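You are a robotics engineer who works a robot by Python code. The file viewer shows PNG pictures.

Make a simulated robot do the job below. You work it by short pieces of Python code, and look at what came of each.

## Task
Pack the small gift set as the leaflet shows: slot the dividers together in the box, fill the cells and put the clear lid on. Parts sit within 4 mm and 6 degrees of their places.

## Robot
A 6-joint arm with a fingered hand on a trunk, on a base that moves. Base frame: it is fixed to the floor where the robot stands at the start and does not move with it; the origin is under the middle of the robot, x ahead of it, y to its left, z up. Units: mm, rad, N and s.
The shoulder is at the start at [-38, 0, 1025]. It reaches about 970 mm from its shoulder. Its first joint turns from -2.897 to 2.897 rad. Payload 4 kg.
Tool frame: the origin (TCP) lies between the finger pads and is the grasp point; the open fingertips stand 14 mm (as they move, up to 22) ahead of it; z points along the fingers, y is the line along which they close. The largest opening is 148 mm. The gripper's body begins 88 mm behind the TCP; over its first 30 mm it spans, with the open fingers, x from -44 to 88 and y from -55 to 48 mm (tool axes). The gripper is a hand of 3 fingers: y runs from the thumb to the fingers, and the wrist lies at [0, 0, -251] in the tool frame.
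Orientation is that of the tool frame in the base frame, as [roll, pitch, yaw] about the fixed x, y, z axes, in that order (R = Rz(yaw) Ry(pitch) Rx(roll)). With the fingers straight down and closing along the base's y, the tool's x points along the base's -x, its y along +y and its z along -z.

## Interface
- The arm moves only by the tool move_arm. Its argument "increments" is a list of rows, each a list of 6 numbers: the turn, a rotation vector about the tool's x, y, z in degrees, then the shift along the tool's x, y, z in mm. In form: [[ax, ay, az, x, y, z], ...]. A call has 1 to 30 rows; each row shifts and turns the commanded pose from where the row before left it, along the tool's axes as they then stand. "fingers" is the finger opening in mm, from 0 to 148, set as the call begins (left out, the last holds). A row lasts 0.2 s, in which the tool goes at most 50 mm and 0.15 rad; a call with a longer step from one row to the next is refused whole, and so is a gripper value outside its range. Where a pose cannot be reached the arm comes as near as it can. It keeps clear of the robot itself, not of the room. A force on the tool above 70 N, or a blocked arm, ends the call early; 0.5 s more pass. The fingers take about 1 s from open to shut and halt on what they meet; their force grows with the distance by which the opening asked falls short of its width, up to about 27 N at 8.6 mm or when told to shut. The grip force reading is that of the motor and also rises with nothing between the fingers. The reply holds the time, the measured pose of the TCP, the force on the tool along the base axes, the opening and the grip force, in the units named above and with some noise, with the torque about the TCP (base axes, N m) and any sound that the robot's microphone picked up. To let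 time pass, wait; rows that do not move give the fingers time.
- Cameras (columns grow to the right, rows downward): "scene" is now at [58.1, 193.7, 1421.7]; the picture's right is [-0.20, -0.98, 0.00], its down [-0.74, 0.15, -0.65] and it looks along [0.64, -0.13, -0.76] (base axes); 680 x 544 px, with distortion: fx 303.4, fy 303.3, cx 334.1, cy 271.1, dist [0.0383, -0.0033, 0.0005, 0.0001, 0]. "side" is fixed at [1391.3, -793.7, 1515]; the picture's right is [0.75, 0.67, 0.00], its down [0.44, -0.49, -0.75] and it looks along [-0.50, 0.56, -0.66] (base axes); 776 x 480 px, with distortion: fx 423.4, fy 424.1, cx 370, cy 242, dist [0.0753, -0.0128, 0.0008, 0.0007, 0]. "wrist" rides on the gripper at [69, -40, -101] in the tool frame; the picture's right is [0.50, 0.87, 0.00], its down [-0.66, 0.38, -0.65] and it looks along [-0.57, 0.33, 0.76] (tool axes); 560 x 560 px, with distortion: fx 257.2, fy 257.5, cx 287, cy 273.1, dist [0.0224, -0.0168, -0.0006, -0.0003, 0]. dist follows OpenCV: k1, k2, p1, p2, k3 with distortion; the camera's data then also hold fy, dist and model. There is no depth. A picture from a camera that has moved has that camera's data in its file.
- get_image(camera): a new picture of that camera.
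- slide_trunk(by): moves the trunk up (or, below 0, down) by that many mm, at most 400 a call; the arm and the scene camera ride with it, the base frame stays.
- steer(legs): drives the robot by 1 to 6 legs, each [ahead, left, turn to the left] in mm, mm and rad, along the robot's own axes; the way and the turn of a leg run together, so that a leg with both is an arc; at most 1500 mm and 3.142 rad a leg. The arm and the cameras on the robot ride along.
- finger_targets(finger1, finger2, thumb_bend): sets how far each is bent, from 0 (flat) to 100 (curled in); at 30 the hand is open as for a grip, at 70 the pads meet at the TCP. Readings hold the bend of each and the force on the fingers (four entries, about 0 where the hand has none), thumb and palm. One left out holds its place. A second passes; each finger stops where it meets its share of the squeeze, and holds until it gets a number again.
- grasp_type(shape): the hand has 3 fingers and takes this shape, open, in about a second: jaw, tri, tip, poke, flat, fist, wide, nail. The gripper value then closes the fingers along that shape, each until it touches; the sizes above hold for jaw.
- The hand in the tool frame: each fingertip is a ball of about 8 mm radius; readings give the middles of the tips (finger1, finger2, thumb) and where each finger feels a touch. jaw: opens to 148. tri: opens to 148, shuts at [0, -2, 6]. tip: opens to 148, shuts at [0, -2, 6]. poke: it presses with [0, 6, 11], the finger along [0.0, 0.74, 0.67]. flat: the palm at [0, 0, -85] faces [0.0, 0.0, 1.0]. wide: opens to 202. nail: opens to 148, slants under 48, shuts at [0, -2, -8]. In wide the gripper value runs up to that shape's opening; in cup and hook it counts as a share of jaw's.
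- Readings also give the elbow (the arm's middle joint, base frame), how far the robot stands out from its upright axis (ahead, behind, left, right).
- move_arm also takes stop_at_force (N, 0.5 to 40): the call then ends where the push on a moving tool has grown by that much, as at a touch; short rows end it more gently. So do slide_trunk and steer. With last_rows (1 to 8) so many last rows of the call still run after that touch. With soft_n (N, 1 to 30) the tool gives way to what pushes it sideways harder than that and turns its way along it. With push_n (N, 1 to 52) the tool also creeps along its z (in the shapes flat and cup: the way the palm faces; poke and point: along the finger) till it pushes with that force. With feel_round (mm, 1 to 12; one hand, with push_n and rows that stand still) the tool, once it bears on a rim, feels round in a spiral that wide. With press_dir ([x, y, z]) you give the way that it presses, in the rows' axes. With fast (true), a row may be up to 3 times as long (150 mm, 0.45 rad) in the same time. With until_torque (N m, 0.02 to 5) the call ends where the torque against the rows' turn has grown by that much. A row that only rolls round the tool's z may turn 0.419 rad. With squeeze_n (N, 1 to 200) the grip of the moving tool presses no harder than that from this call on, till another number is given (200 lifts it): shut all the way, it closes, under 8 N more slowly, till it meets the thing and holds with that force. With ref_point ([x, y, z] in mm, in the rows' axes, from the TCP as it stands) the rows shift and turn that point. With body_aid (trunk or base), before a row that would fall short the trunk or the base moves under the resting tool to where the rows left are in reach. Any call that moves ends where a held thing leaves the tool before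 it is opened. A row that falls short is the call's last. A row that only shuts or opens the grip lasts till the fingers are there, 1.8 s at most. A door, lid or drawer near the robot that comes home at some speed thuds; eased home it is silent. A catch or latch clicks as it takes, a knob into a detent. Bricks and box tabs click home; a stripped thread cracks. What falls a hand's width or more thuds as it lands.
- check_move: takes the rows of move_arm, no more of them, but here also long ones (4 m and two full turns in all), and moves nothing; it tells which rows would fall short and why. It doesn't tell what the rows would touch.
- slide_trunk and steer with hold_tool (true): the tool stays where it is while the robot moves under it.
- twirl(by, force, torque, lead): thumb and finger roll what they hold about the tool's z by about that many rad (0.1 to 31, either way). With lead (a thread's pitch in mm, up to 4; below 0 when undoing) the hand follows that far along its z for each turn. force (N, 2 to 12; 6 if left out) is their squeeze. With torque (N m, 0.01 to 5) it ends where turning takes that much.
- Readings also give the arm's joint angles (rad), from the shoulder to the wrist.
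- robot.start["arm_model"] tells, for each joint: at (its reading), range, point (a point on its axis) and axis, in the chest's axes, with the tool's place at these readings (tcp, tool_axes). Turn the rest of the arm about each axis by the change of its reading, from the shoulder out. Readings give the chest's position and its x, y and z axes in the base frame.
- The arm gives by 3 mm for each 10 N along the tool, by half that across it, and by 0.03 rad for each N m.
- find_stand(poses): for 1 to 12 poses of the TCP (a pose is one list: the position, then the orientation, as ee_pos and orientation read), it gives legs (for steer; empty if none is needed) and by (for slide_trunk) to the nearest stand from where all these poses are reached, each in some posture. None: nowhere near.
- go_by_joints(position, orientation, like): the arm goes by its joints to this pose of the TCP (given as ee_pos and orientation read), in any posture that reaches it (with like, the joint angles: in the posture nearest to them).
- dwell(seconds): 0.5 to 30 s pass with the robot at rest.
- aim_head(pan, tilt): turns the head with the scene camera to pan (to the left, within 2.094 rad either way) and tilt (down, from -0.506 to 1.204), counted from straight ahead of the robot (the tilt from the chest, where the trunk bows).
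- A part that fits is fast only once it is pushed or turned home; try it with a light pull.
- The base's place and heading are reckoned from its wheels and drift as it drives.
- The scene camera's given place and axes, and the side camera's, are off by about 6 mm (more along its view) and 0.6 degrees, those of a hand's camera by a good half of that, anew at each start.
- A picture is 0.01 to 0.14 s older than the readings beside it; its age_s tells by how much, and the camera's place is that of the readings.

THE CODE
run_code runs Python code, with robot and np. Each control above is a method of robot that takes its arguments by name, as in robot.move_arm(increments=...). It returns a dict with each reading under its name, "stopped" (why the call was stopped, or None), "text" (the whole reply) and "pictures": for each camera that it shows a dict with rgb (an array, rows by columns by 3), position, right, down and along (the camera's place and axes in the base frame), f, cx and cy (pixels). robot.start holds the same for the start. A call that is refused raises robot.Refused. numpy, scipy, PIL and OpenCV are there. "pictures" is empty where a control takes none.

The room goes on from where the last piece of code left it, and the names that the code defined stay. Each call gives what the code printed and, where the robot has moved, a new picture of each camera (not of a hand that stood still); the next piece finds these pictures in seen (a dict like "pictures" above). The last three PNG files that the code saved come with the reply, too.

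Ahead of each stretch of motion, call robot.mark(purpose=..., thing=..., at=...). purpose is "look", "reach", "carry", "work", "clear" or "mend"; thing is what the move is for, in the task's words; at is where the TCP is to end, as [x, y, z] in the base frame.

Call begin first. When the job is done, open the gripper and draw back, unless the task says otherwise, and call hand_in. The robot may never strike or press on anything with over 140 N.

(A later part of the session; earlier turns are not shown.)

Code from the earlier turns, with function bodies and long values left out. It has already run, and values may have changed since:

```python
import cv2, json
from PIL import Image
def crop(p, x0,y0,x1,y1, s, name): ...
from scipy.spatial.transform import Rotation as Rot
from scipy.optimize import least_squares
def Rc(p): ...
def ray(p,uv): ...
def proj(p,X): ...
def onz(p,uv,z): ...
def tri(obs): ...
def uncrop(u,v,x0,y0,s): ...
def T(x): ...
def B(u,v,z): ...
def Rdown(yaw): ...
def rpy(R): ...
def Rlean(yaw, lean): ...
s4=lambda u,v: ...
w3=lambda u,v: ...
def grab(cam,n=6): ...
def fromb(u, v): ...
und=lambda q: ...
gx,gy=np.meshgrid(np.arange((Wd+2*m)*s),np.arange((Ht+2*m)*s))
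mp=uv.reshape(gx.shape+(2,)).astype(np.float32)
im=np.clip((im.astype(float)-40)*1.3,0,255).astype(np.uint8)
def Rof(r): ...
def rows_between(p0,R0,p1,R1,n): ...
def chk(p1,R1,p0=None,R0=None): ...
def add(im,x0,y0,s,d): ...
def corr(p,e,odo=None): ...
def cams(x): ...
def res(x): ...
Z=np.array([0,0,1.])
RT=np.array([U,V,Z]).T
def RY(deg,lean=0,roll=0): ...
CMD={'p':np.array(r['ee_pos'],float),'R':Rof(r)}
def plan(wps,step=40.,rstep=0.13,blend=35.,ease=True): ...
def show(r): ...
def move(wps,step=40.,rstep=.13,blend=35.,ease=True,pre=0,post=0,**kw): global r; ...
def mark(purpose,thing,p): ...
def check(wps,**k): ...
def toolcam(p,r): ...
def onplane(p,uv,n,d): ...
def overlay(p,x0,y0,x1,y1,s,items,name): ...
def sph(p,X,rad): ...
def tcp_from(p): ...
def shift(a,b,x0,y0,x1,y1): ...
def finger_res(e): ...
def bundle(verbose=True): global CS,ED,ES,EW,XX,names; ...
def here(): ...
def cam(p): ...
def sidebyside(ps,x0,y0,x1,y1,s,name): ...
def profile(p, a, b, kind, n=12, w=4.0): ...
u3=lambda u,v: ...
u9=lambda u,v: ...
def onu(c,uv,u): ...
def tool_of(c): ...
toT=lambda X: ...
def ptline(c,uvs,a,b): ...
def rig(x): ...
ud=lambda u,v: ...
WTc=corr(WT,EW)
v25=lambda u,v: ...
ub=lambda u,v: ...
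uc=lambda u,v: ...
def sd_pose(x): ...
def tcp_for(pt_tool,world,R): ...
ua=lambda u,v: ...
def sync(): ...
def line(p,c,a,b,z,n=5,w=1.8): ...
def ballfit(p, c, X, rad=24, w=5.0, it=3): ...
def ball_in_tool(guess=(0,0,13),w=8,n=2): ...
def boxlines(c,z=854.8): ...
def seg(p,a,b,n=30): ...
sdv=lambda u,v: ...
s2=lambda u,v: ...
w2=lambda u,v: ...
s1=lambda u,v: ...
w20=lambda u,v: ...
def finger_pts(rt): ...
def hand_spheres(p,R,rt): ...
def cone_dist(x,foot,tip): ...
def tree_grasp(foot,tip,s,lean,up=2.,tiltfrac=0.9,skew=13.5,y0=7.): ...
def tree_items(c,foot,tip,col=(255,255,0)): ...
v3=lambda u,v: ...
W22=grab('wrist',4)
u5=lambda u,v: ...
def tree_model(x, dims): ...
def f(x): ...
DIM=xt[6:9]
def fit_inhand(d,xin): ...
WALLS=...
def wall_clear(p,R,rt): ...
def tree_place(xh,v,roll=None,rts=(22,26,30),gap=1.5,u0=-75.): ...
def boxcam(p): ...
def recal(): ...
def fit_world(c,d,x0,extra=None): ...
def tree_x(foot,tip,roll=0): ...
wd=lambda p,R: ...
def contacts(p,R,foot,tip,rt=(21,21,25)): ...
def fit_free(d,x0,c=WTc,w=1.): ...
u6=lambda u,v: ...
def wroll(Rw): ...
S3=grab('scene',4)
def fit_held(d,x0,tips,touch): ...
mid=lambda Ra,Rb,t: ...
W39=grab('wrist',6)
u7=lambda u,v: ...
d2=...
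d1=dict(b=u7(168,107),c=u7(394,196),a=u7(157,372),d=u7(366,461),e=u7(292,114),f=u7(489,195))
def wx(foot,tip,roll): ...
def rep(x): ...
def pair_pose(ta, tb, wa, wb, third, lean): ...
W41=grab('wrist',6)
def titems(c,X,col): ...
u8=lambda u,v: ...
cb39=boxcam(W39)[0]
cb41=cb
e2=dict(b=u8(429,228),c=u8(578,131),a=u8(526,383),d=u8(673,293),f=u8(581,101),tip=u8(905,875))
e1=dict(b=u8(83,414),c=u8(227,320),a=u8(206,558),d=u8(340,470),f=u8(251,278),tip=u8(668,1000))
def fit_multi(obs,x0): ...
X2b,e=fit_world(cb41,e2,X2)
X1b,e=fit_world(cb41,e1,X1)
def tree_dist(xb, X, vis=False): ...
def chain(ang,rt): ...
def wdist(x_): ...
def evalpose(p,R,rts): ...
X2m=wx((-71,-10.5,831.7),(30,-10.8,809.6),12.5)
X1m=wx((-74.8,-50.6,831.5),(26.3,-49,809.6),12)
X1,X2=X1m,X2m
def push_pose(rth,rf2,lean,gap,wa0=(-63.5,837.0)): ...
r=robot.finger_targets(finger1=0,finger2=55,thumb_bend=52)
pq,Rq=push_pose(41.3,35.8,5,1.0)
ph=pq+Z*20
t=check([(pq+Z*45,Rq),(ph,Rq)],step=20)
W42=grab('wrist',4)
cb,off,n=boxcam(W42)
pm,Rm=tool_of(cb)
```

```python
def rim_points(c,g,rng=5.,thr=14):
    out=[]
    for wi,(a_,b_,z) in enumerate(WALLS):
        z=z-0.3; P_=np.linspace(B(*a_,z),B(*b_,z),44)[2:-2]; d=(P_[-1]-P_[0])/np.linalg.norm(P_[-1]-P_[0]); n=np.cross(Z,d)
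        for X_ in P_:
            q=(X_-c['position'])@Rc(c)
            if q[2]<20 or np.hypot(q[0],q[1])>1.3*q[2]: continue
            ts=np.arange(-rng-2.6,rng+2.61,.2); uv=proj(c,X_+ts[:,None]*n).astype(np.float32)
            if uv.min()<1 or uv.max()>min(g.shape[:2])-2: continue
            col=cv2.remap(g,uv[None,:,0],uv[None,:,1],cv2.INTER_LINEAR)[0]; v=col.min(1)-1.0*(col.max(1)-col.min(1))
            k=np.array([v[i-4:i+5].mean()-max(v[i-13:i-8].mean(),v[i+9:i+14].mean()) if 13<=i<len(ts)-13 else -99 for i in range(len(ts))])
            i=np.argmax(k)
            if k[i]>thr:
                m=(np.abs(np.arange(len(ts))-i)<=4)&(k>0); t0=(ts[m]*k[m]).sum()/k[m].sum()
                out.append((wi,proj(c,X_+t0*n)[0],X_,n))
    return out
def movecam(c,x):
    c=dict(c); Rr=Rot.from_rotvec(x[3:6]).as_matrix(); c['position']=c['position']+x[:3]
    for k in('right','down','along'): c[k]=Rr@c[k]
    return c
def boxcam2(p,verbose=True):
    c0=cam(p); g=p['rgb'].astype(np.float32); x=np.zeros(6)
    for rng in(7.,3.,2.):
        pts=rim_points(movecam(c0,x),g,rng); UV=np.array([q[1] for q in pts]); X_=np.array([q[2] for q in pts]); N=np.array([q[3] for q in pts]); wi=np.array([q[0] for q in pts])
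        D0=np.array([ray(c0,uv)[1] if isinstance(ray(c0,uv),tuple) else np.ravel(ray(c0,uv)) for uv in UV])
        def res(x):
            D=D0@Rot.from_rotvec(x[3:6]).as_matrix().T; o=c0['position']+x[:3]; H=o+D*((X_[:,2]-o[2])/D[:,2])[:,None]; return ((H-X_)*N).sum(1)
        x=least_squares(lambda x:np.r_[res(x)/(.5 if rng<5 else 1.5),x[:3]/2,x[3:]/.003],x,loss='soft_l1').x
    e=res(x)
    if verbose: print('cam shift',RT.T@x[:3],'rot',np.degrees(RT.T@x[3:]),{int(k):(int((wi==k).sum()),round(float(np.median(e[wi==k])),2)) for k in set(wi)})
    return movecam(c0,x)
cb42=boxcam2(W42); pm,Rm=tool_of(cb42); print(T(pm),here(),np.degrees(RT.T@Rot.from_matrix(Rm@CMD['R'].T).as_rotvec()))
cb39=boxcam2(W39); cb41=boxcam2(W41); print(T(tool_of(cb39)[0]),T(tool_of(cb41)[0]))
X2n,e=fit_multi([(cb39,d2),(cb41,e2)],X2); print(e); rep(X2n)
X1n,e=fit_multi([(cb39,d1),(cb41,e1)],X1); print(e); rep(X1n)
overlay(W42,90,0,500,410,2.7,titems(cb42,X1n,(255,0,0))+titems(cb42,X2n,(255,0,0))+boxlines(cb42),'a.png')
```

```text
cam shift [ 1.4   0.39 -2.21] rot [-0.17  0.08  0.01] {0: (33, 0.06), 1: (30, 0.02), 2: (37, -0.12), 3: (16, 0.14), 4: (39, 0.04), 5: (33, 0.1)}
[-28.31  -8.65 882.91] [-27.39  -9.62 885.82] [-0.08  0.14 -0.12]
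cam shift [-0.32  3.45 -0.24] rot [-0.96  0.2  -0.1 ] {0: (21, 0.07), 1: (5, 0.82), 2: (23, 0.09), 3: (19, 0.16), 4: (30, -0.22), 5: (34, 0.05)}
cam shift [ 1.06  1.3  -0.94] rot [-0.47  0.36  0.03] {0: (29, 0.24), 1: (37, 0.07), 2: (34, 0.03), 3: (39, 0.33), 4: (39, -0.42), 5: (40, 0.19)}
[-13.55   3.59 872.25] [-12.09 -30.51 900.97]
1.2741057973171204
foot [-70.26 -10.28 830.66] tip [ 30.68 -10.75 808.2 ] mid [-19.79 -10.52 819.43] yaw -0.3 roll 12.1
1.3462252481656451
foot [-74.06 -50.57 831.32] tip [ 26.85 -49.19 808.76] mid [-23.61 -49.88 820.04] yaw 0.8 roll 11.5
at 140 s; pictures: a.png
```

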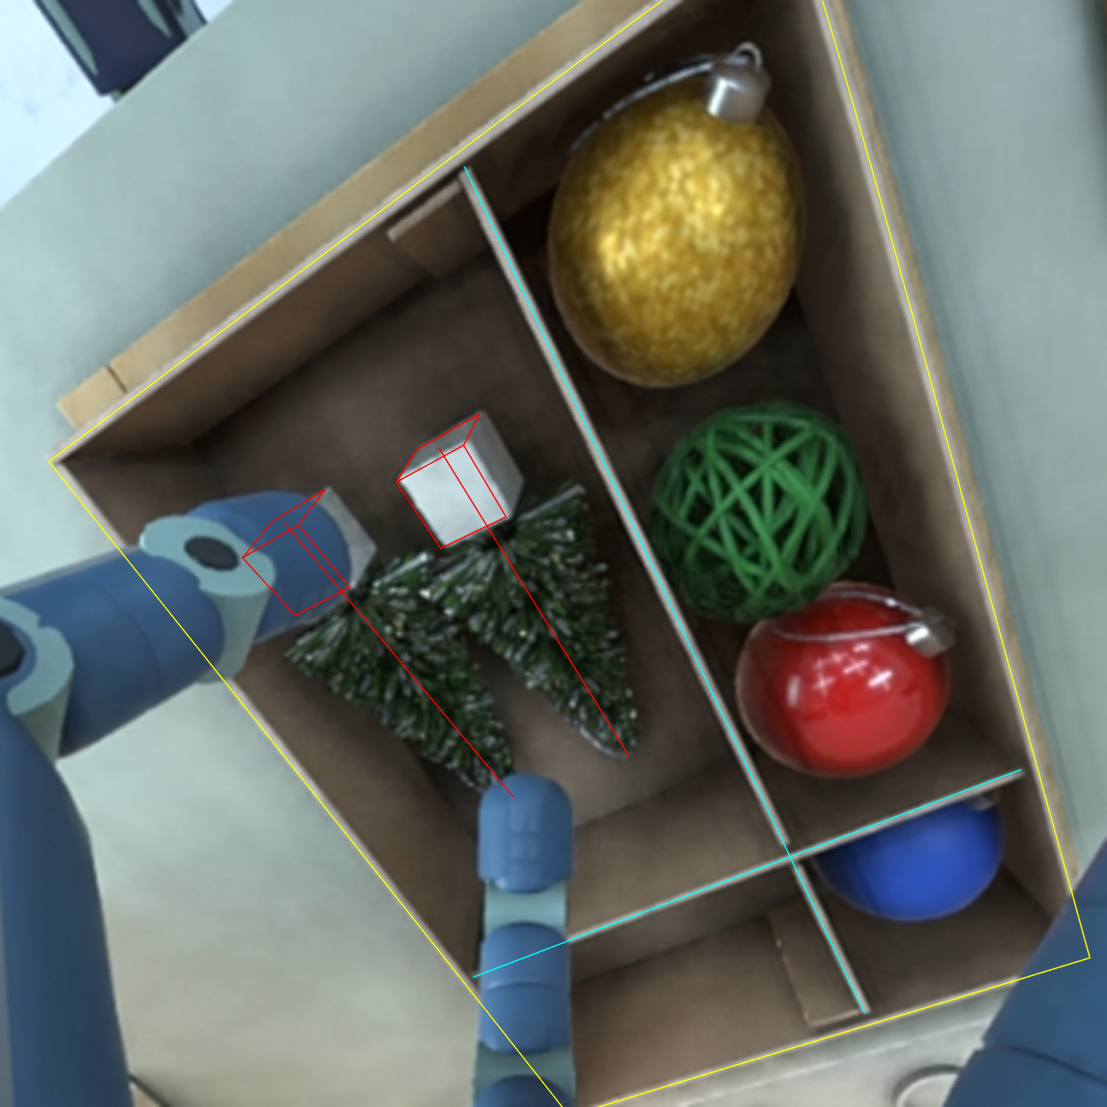

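```python
X1,X2=X1n,X2n
pq,Rq2=push_pose(41.8,36,5,1.0,wa0=(-62.5,836.5)); print(T(pq),evalpose(pq,Rq2,(111,36,41.8)),np.degrees(Rot.from_matrix(Rq.T@Rq2).as_rotvec()))
Rq=Rq2
goal=CMD['p']+(pq-pm)
move([(goal+Z*13,Rq)],step=14,post=1)
W43=grab('wrist',4); cb=boxcam2(W43); pm,Rm=tool_of(cb); print(T(pm),T(pq+Z*13),np.degrees(RT.T@Rot.from_matrix(Rm@Rq.T).as_rotvec()))
print(evalpose(pm-Z*13,Rm,(111,36,41.8)))
overlay(W43,120,90,400,370,4,titems(cb,X1,(255,0,0))+titems(cb,X2,(255,0,0))+boxlines(cb)+[('line',sph(WTc,chain(a,rt)[0][0],8.5),(255,255,0)) for a,rt in((150,36),(-90,41.8))],'a.png')
```

```text
[-25.92  -9.19 834.73] {'f1': [6.9, 96.9, 71.9, 80.4, 847.5], 'f2': [6.8, 7.9, 3.9, 0.6, 811.4], 'th': [24.8, 2.0, 3.2, 1.0, 827.8]} [0.65 0.36 0.26]
t 141.2 tcp [-25.7  -10.01 848.9 ] err [-0.7   0.15 -1.74] rot err [-0.07, -0.04, 0.13] F [ 0.57 -1.14  0.6 ] M [0.02, -0.03, 0.0] w 124.6 grip 0.1 [0.1, 0.0, 0.0, 0.0, 0.0, 0.0] tips [[98.2, 55.7, -13.4], [-31.6, 17.7, 5.3], [0.8, -40.9, 5.4]] j [-0.122, 0.243, 0.0, 2.1, 0.058, 0.864, -0.588] stopped None
   > joints allow a turn about the tool's z of: [3.491, -2.443]
cam shift [ 1.69  0.16 -1.19] rot [-0.23 -0.01 -0.14] {0: (25, 0.06), 1: (5, 0.32), 2: (18, -0.14), 3: (12, 0.13), 4: (39, 0.02), 5: (34, 0.06)}
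[-24.51  -8.49 847.33] [-25.92  -9.19 847.73] [-0.31  0.14 -0.01]
{'f1': [6.5, 97.7, 72.6, 80.9, 846.5], 'f2': [5.3, 8.7, 3.6, 0.2, 811.0], 'th': [25.6, 2.7, 2.6, 0.3, 827.6]}
at 141 s; pictures: scene, wrist, side, a.png
```

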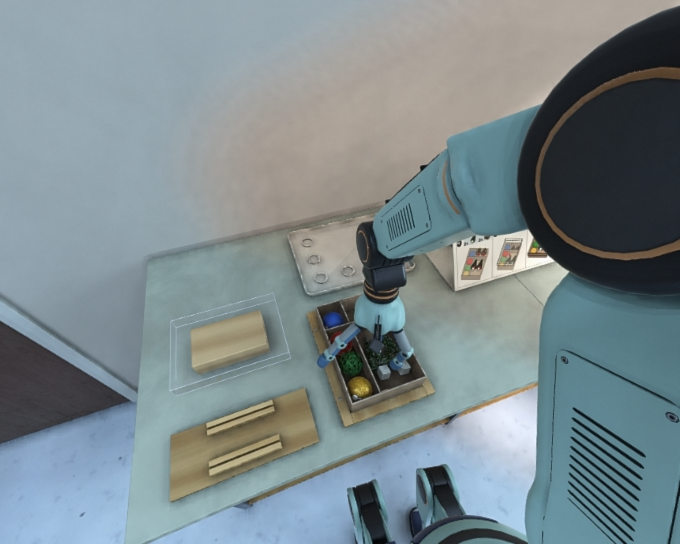

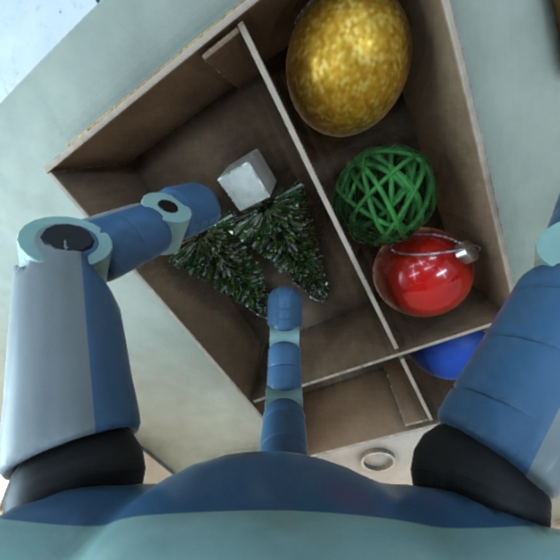

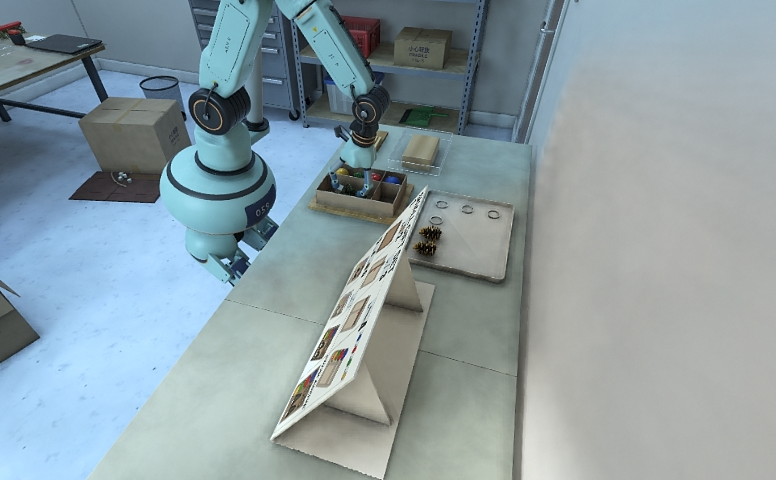

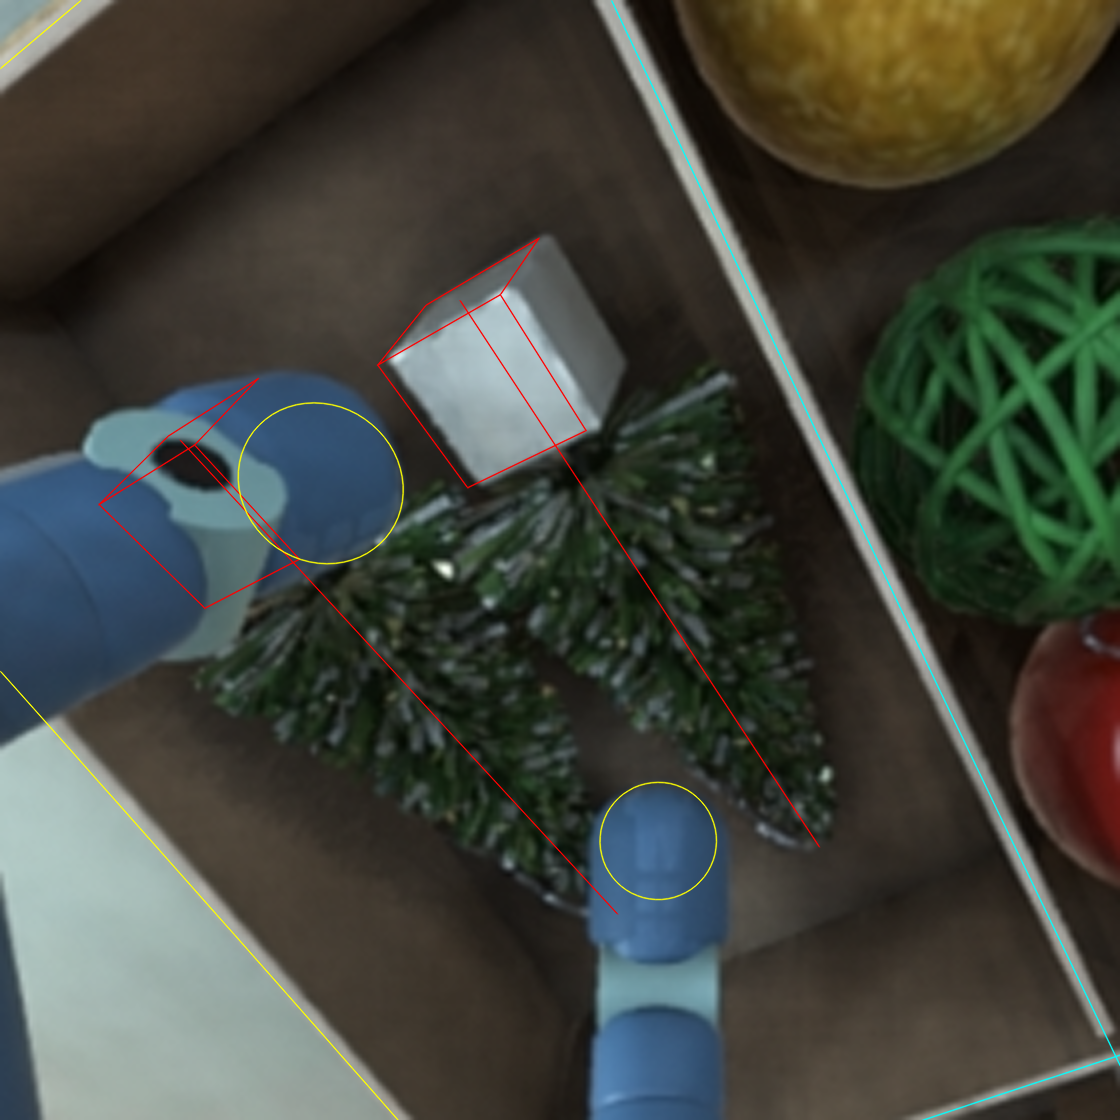

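```python
g1=CMD['p']+RT@np.array([-.5,-.5,-12.8]); g2=g1+RT@np.array([-5.6,7.0,0])
mark('mend','second tree',g2)
move([(g1,Rq),(g2,Rq)],step=3,blend=1.5,ease=False,post=1,stop_at_force=3)
W44=grab('wrist',4); cb=boxcam2(W44); pm,Rm=tool_of(cb); print(T(pm))
Xt=wx((-75.5,-3.6,831),(25.5,-4,808.6),12)
overlay(W44,140,110,360,330,5,titems(cb,X1,(255,0,0))+titems(cb,Xt,(0,255,0))+boxlines(cb),'a.png')
crop(W44,190,130,350,330,5,'b.png')
```

```text
t 143.3 tcp [-29.04  -3.63 834.5 ] err [ 2.06  0.02 -3.34] rot err [-0.07, -0.04, 0.18] F [ 0.11 -0.49  0.6 ] M [0.01, -0.0, 0.02] w 124.6 grip 0.0 [0.0, 0.0, 0.1, 0.0, 0.0, 0.1] tips [[98.2, 55.7, -13.4], [-31.6, 17.7, 5.3], [0.8, -40.9, 5.4]] j [-0.136, 0.258, 0.0, 2.126, 0.061, 0.82, -0.578] stopped None
   > joints allow a turn about the tool's z of: [3.491, -2.443]
cam shift [-0.44  1.23 -1.51] rot [-0.29  0.   -0.12] {0: (26, 0.01), 1: (8, 0.14), 2: (16, -0.15), 3: (6, 0.12), 4: (37, 0.03), 5: (28, 0.15)}
[-29.9   -2.74 835.09]
at 143 s; pictures: scene, wrist, side, a.png, b.png
```

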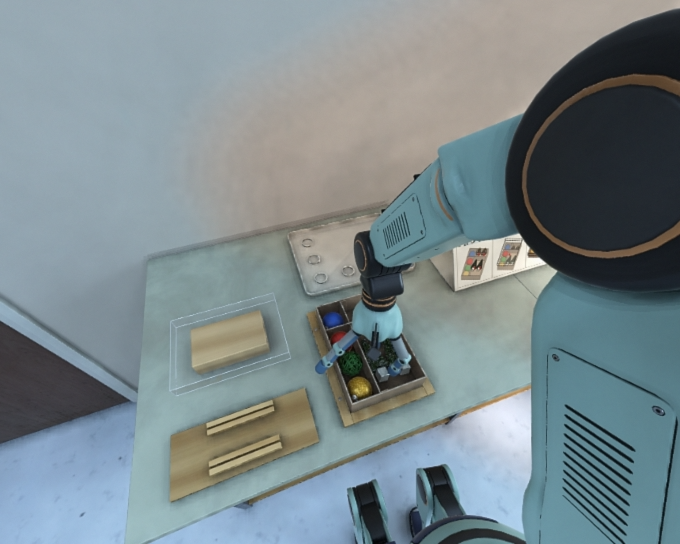

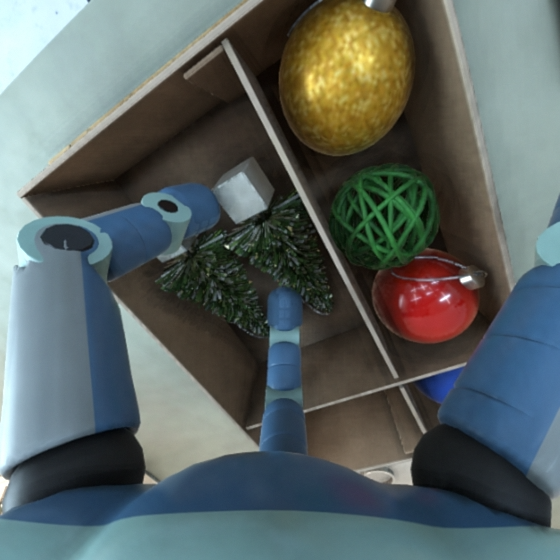

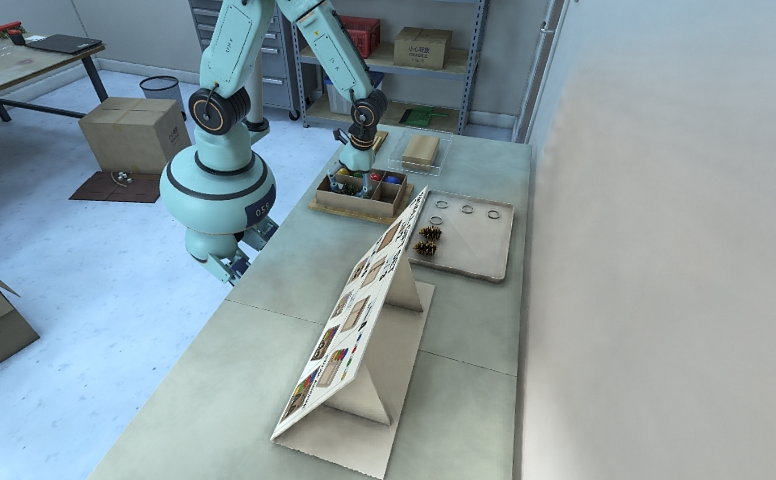

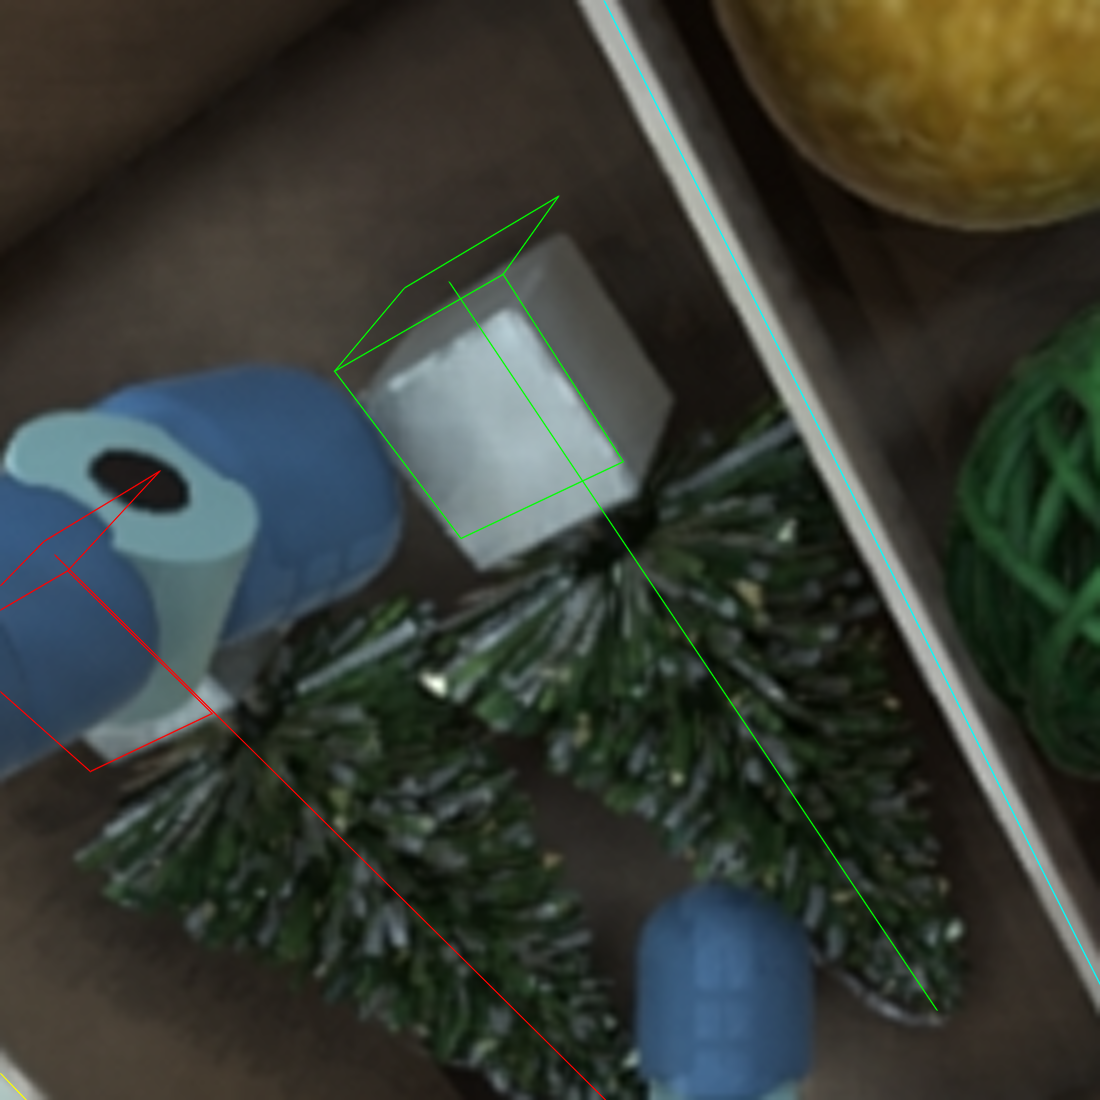

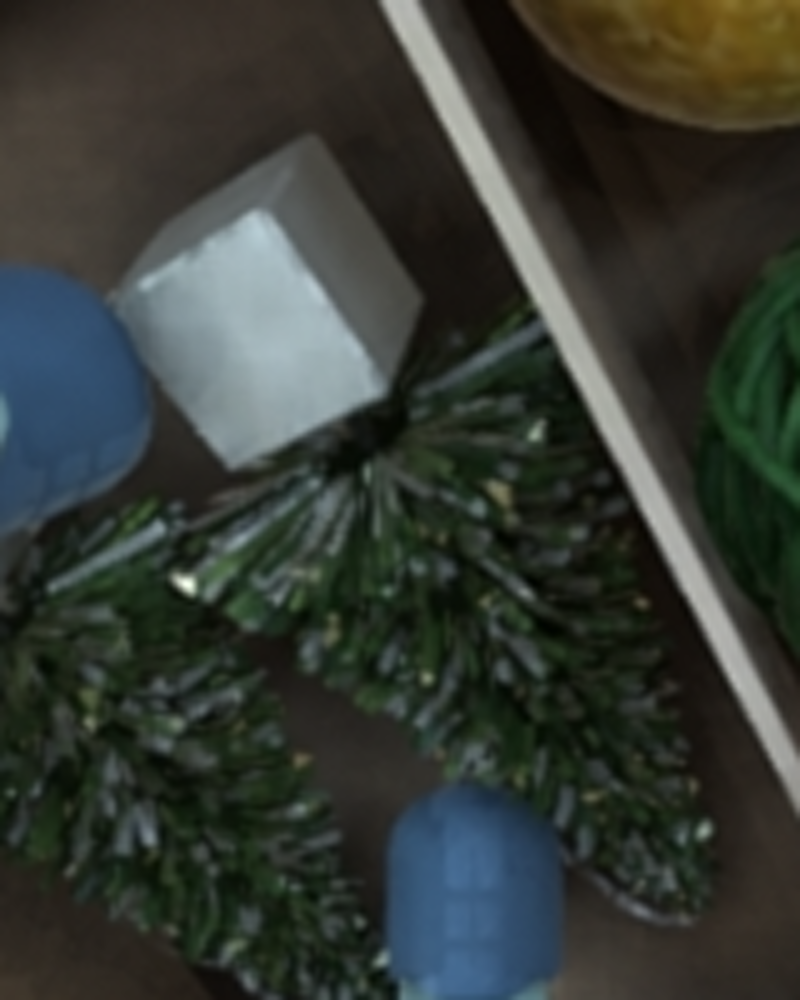

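```python
u9=lambda u,v:uncrop(u,v,190,130,5)
g2_=dict(b=u9(108,300),c=u9(265,205),a=u9(228,470),d=u9(390,392),f=u9(313,130),tip=u9(695,922))
X2b,e=fit_world(cb,g2_,Xt); print(e); rep(X2b)
X2c,e=fit_free(g2_,Xt,cb); print(e); rep(X2c)
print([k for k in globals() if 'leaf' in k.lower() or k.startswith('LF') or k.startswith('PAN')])
```

```text
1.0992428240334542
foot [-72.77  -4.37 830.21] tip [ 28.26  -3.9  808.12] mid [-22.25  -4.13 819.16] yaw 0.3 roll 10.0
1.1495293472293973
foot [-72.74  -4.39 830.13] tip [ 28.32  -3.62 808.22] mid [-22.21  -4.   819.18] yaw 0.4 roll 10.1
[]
at 143 s; pictures: none, as the robot has not moved
```

```python
pics=[k for k,v in globals().items() if isinstance(v,dict) and 'rgb' in v]
print([(k,globals()[k]['rgb'].shape[0]) for k in pics])
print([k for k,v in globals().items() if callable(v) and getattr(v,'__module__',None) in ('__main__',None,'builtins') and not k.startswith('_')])
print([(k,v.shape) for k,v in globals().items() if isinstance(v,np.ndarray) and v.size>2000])
import os; print(sorted(os.listdir('.')))
```

```text
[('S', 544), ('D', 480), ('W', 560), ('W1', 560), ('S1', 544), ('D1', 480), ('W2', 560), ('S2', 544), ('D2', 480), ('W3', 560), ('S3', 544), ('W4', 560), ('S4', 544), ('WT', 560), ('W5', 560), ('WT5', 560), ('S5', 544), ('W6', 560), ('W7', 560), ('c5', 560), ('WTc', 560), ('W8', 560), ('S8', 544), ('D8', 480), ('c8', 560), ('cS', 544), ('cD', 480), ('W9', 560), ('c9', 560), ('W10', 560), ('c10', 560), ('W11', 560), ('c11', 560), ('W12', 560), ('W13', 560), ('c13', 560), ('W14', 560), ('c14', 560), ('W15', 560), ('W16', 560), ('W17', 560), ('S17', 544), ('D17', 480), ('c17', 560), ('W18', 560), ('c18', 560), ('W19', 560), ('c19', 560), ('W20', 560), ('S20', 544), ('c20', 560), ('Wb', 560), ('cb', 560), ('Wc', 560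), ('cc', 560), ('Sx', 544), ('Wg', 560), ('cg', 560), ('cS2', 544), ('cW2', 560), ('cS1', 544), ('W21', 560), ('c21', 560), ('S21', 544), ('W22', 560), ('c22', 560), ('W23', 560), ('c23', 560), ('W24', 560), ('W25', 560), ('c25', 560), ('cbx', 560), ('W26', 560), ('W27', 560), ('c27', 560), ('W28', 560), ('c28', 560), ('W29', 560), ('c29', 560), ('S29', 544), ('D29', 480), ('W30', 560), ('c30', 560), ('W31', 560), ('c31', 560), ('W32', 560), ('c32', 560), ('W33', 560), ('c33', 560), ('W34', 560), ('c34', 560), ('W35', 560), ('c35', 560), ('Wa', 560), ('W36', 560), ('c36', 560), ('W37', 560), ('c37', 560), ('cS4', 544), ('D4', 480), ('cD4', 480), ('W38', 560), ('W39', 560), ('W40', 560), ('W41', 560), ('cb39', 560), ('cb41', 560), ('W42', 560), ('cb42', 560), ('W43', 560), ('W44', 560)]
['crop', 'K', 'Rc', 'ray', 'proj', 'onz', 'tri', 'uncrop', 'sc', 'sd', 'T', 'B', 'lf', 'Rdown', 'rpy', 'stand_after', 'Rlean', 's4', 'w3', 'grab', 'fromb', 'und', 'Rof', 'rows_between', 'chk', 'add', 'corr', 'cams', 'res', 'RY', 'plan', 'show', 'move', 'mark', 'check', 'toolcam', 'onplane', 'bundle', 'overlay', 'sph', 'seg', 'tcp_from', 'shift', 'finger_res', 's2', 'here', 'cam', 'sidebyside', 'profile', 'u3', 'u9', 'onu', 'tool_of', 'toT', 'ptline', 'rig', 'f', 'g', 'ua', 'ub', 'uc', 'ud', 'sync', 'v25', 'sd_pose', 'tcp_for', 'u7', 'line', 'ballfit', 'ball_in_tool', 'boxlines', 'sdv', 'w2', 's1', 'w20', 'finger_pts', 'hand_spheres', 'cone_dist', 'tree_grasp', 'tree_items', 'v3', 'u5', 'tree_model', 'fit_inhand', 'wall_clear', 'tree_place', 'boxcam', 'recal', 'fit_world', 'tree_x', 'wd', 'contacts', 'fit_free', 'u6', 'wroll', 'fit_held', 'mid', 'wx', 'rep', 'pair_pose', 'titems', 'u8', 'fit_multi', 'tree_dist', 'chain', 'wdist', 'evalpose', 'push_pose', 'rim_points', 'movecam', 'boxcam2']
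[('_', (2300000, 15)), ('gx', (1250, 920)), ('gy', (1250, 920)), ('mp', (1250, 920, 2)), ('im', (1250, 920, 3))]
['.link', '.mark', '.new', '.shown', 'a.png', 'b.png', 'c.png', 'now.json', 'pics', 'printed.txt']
at 143 s; pictures: none, as the robot has not moved
```

```python
Image.fromarray(np.clip(im,0,255).astype(np.uint8)).save('a.png')
print(gx.min(),gx.max(),gy.min(),gy.max(),gx[0,:3],gy[:3,0],mp[0,0],mp[-1,-1])
ims=[cv2.resize(globals()[k]['rgb'],(280,280),interpolation=cv2.INTER_AREA) for k in ['W','W1','W2','W3','W4','W5','W6','W7','W8','W9','W10','W11','W12','W13','W14','W15','W16','W17','W18','W19','W20','W21','W22','W23','W24','W25','W26','W27','W28','W29']]
Image.fromarray(np.vstack([np.hstack(ims[i*6:i*6+6]) for i in range(5)])).save('b.png')
```

```text
0 919 0 1249 [0 1 2] [0 1 2] [177.13 318.34] [143.31 255.99]
at 143 s; pictures: a.png, b.png
```

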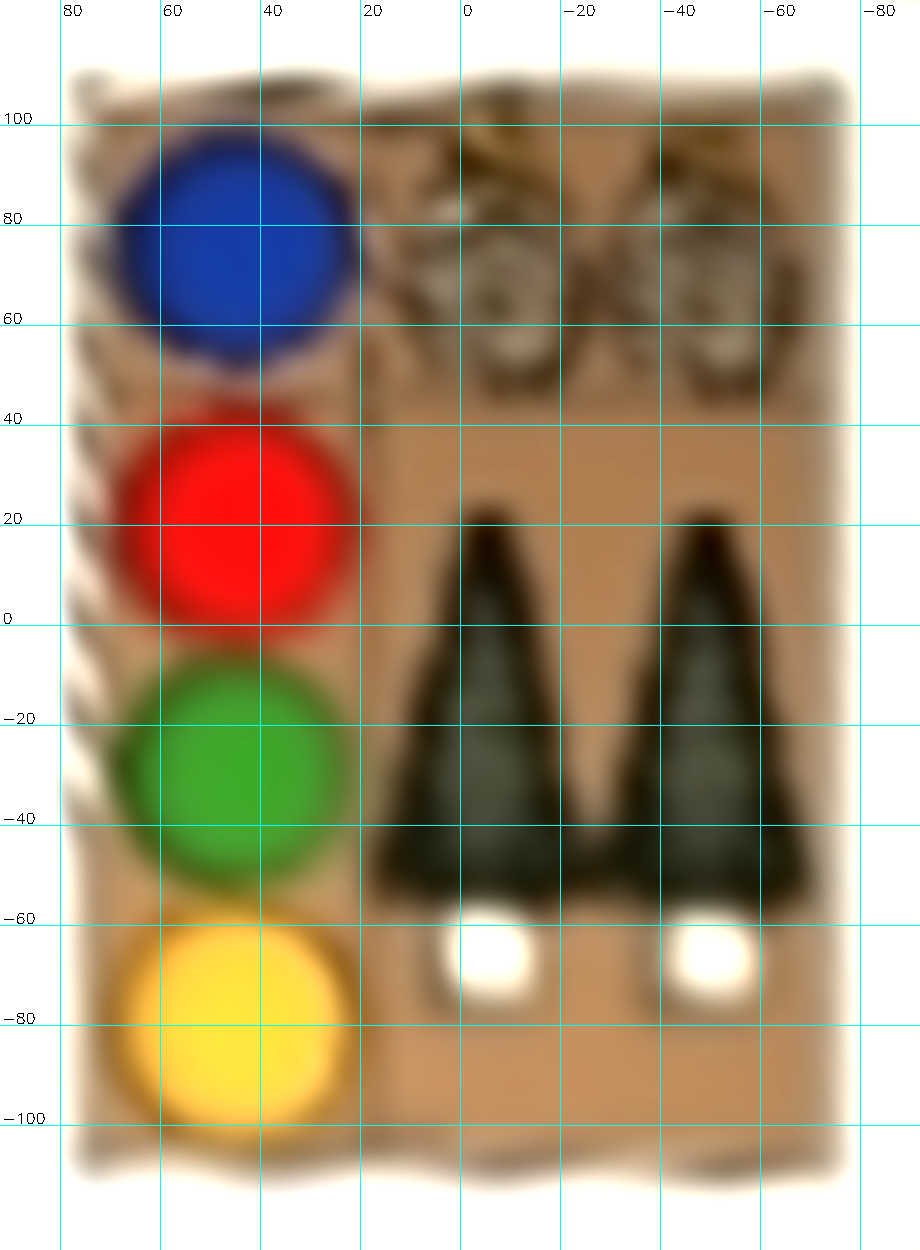

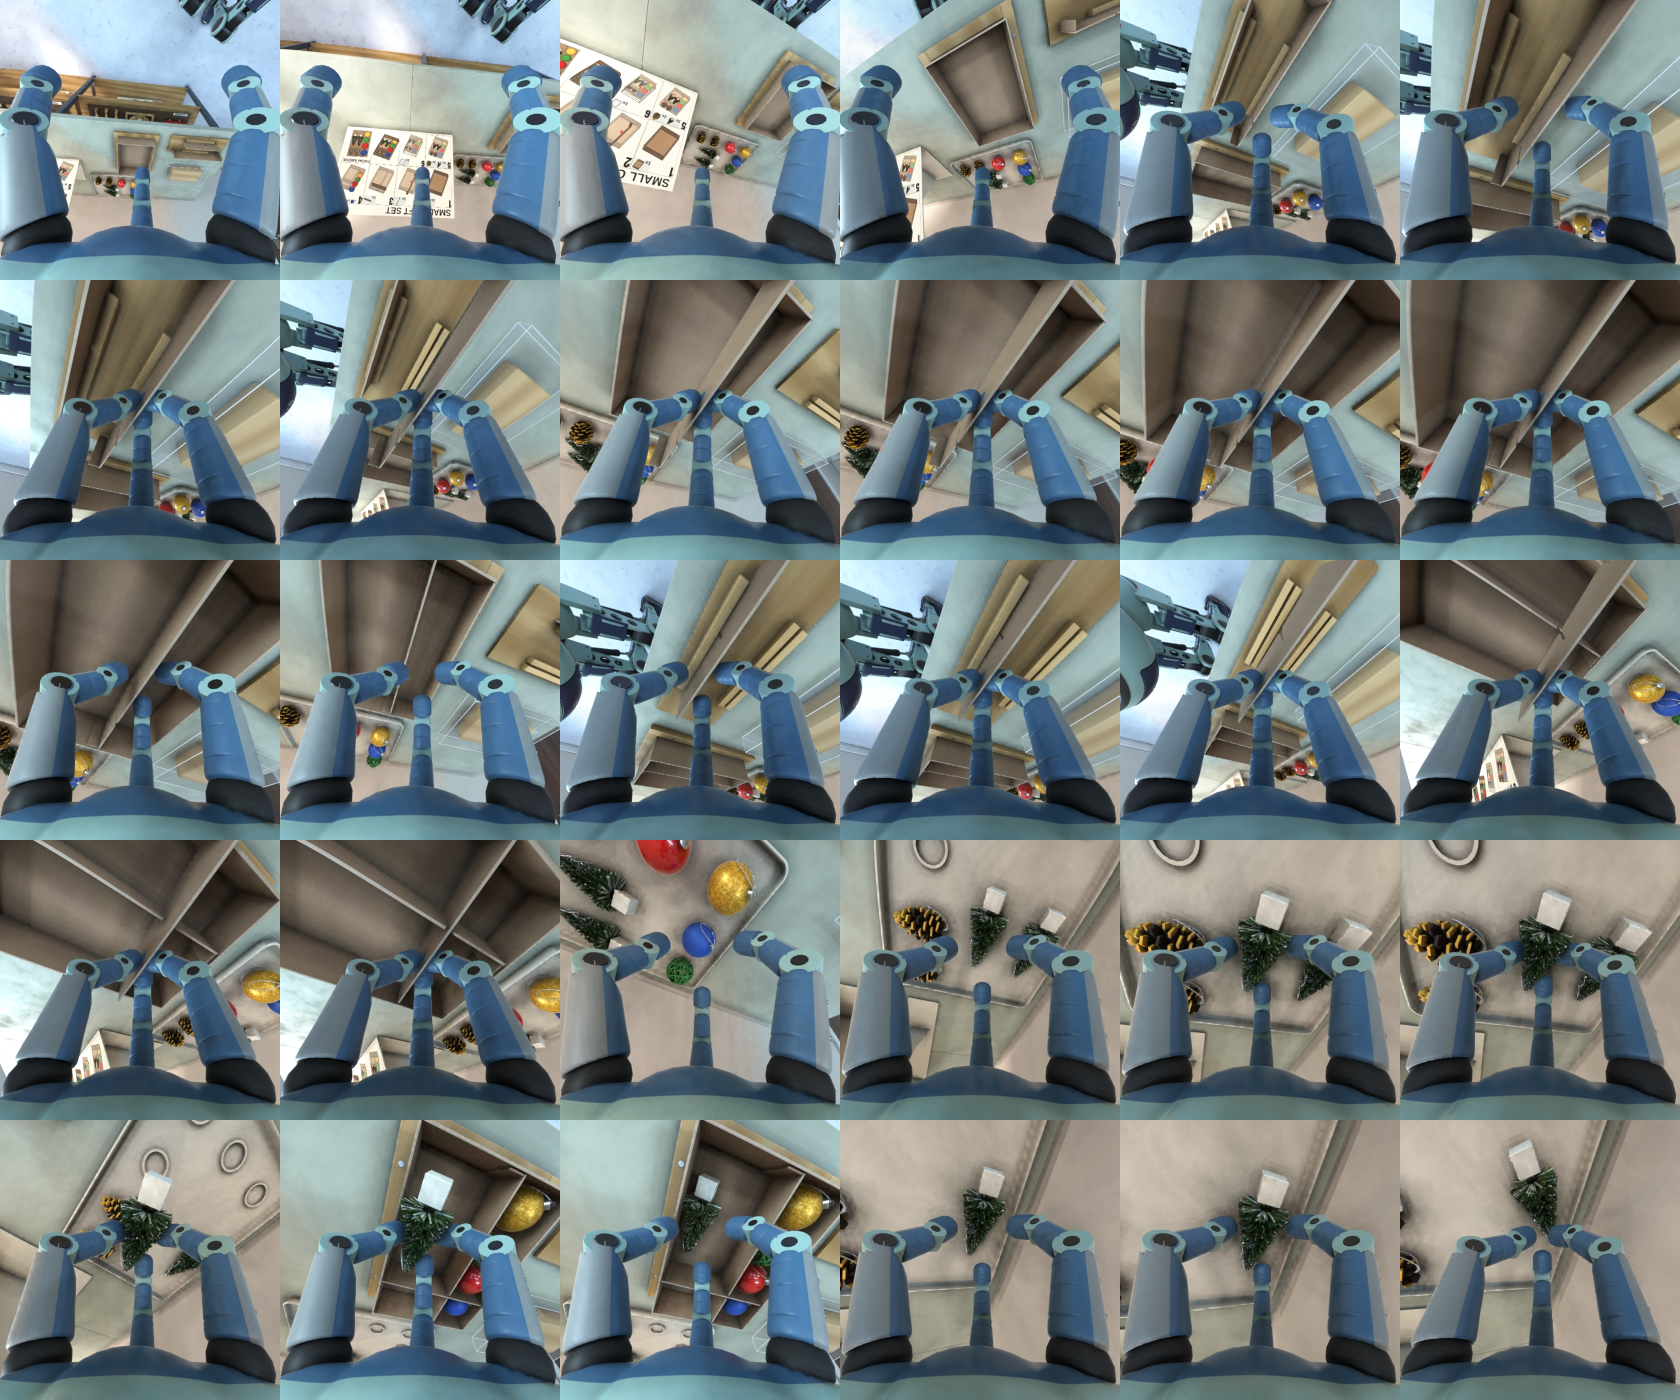

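```python
X2=X2b
cS3=cam(S3)
crop(S3,350,235,420,285,14,'a.png')
D5=grab('side',8); cD5=cam(D5)
crop(D5,405,215,455,265,16,'b.png')
crop(W22,0,90,200,330,4,'c.png')
```

```text
at 143 s; pictures: a.png, b.png, c.png
```

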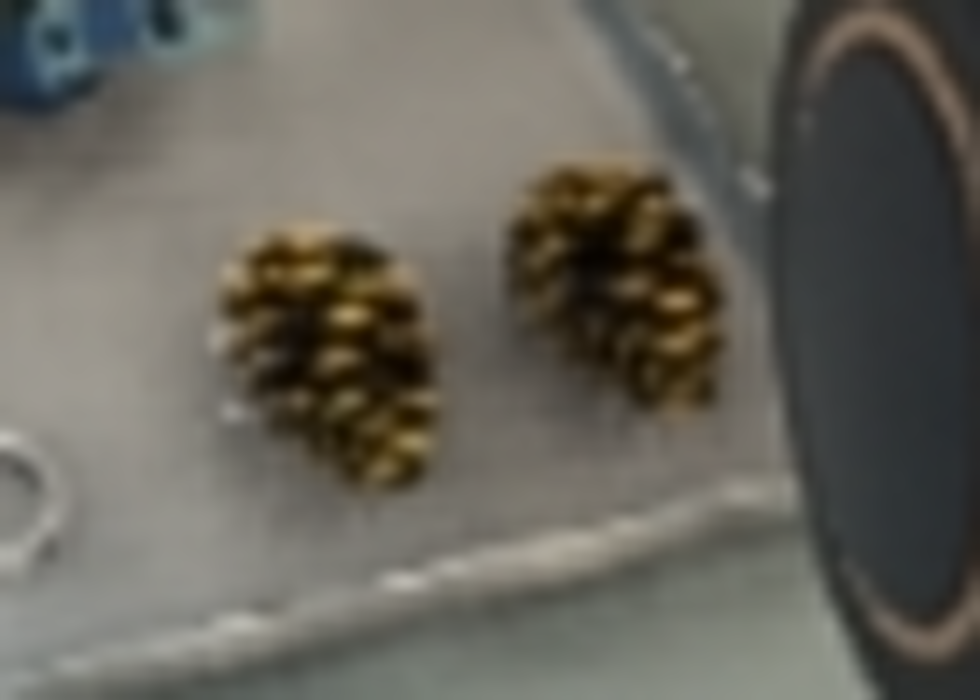

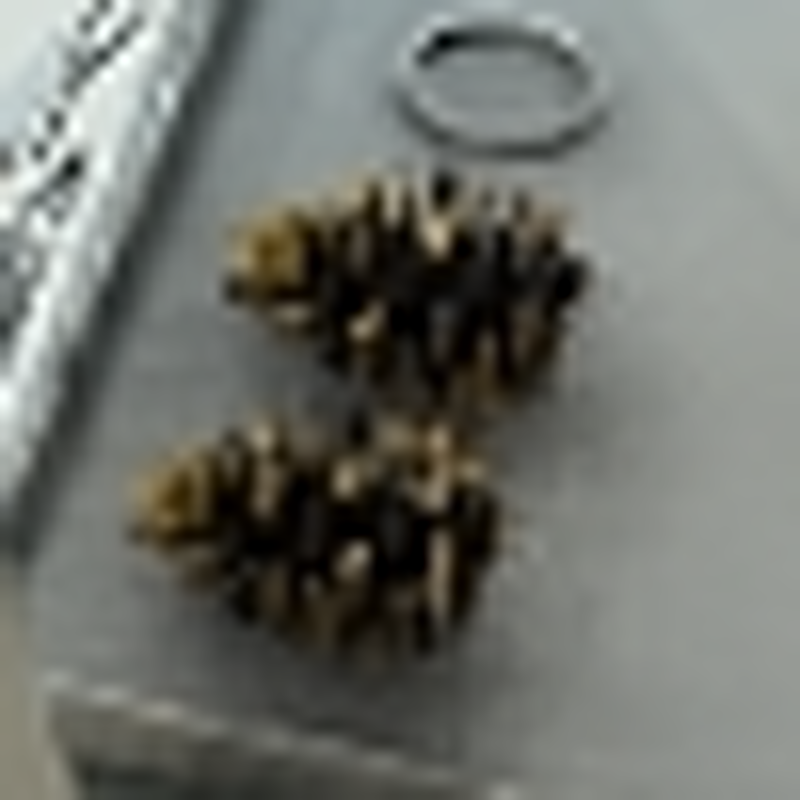

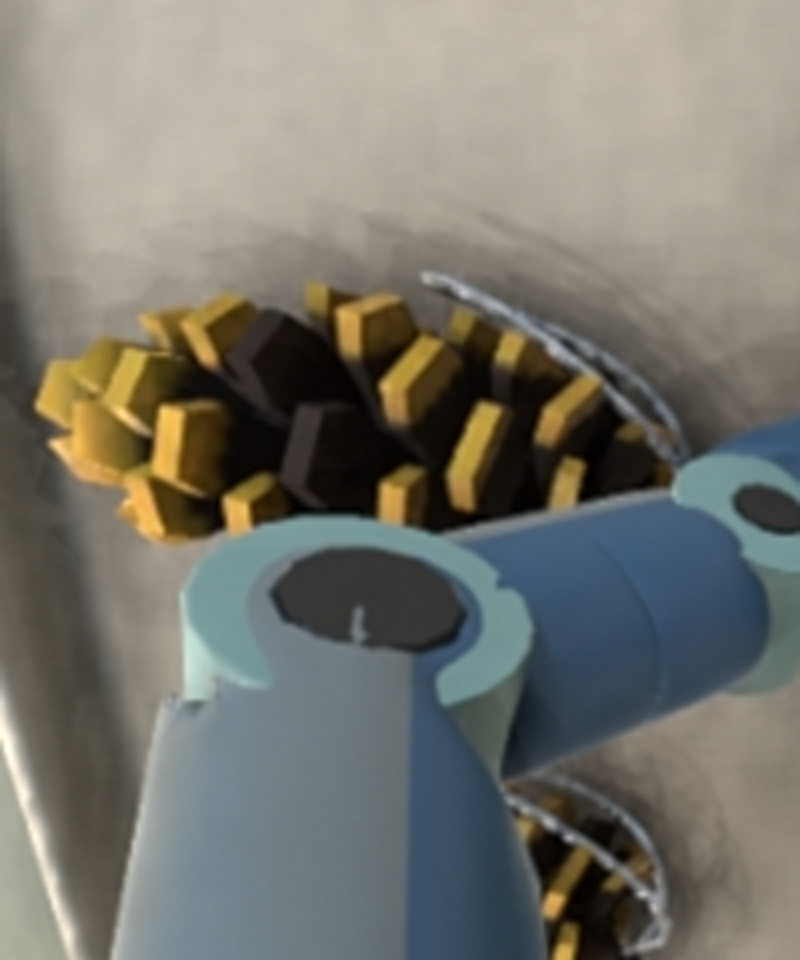

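```python
a_=lambda u,v:uncrop(u,v,350,235,14); b_=lambda u,v:uncrop(u,v,405,215,16)
for nm,s_,d_ in [('tip1',(392,478),(232,262)),('mid1',(328,335),(440,290)),('base1',(295,258),(588,288)),('tip2',(690,402),(134,505)),('mid2',(618,272),(350,535)),('base2',(580,192),(503,533))]:
    o=tri([(cS3,a_(*s_)),(cD5,b_(*d_))]); X_=o[0] if isinstance(o,tuple) else o
    print(nm,T(X_),o[1] if isinstance(o,tuple) else '',T(onz(cS3,a_(*s_),822)),T(onz(cD5,b_(*d_),822)))
```

```text
tip1 [ 194.99 -118.39  818.23] [2.2, 2.2] [ 194.59 -116.07  822.  ] [ 193.99 -124.92  822.  ]
mid1 [ 228.56 -120.14  822.49] [2.5, 2.5] [ 231.83 -119.77  822.  ] [ 226.66 -121.96  822.  ]
base1 [ 249.09 -120.02  826.41] [0.1, 0.1] [ 252.71 -122.12  822.  ] [ 248.79 -114.6   822.  ]
tip2 [ 192.9  -179.57  818.48] [2.5, 2.5] [ 192.98 -176.97  822.  ] [ 191.61 -185.57  822.  ]
mid2 [ 225.87 -180.2   821.68] [2.2, 2.2] [ 228.08 -179.53  822.  ] [ 224.25 -182.51  822.  ]
base2 [ 246.63 -179.93  826.23] [0.0, 0.0] [ 250.24 -182.34  822.  ] [ 246.22 -175.22  822.  ]
at 143 s; pictures: none, as the robot has not moved
```

```python
def cone_grasp(base,tip,yaw,c=20.,up=0.,tilt=0.):
    b=B(*base);t=B(*tip);a=(t-b)/np.linalg.norm(t-b); ang=np.degrees(np.arctan2(*(np.array(base)-np.array(tip))[1::-1]))
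    R=RY(yaw+ang); n=np.cross(Z,a); n/=np.linalg.norm(n); R=Rot.from_rotvec(n*np.radians(tilt)).as_matrix()@R
    return b+a*c-R@np.array([0,0,5.8+up]),R
C1=(np.array([251,-120.8,825.]),np.array([194,-119,818.]))
pc,Rc1=cone_grasp(*C1,-30); print(T(pc),[T(pc+Rc1@chain(a,36)[0][0]) for a in (30,150,-90)])
w0=CMD['p']+RT@np.array([1,-1.8,1.5]); w1=w0+Z*52
hov=pc+Z*52
wps=[(B(60,-30,905),mid(Rq,Rc1,.4)),(B(205,-112,905),Rc1),(hov,Rc1)]
t=check([(w0,Rq),(w1,Rq)]+wps); print(t)
if t.startswith('every'):
    mark('clear','second tree',w1)
    move([(w0,Rq),(w1,Rq)],step=16,blend=1.5)
    mark('reach','first pine cone',pc)
    move(wps,step=36,fingers=58,post=1)
W45=grab('wrist',5); c45=cam(W45)
overlay(W45,190,130,380,320,5,[('line',seg(c45,B(*C1[0]),B(*C1[1])),(255,0,0))],'a.png')
```

```text
[ 231.16 -120.17  828.36] [array([214.15, -88.44, 822.56]), array([ 267.14, -121.31,  822.56]), array([ 212.18, -150.77,  822.56])]
every row is in reach
fingertips at the last pose, as now bent (base frame): [[881.0, -4.0, 893.0], [1005.0, -58.0, 874.0], [967.0, -113.0, 873.0]]
t 144.6 tcp [-29.76  -4.73 890.1 ] err [ 0.33  0.73 -1.24] rot err [-0.12, -0.2, 0.16] F [-0.34 -0.5   0.4 ] M [0.03, 0.02, -0.01] w 124.6 grip 0.1 [0.0, 0.0, 0.1, 0.1, 0.0, 0.1] tips [[98.2, 55.7, -13.4], [-31.6, 17.7, 5.3], [0.8, -40.9, 5.4]] j [-0.136, 0.147, 0.0, 2.093, 0.054, 0.963, -0.567] stopped None
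   > joints allow a turn about the tool's z of: [3.491, -2.443]
t 147.0 tcp [ 232.56 -118.34  879.8 ] err [ 1.4   1.83 -0.56] rot err [0.1, -0.13, -0.18] F [-0.01  0.22 -0.3 ] M [-0.0, -0.01, 0.03] w 57.6 grip 0.0 [0.0, 0.0, 0.0, 0.0, 0.0, 0.0] tips [[32.7, 19.0, 5.5], [-32.0, 17.9, 5.9], [-0.4, -37.1, 6.1]] j [0.024, 0.627, 0.0, 1.237, 0.007, 1.087, -1.176] stopped None
   > joints allow a turn about the tool's z of: [4.189, -1.745]
at 147 s; pictures: scene, wrist, side, a.png
```

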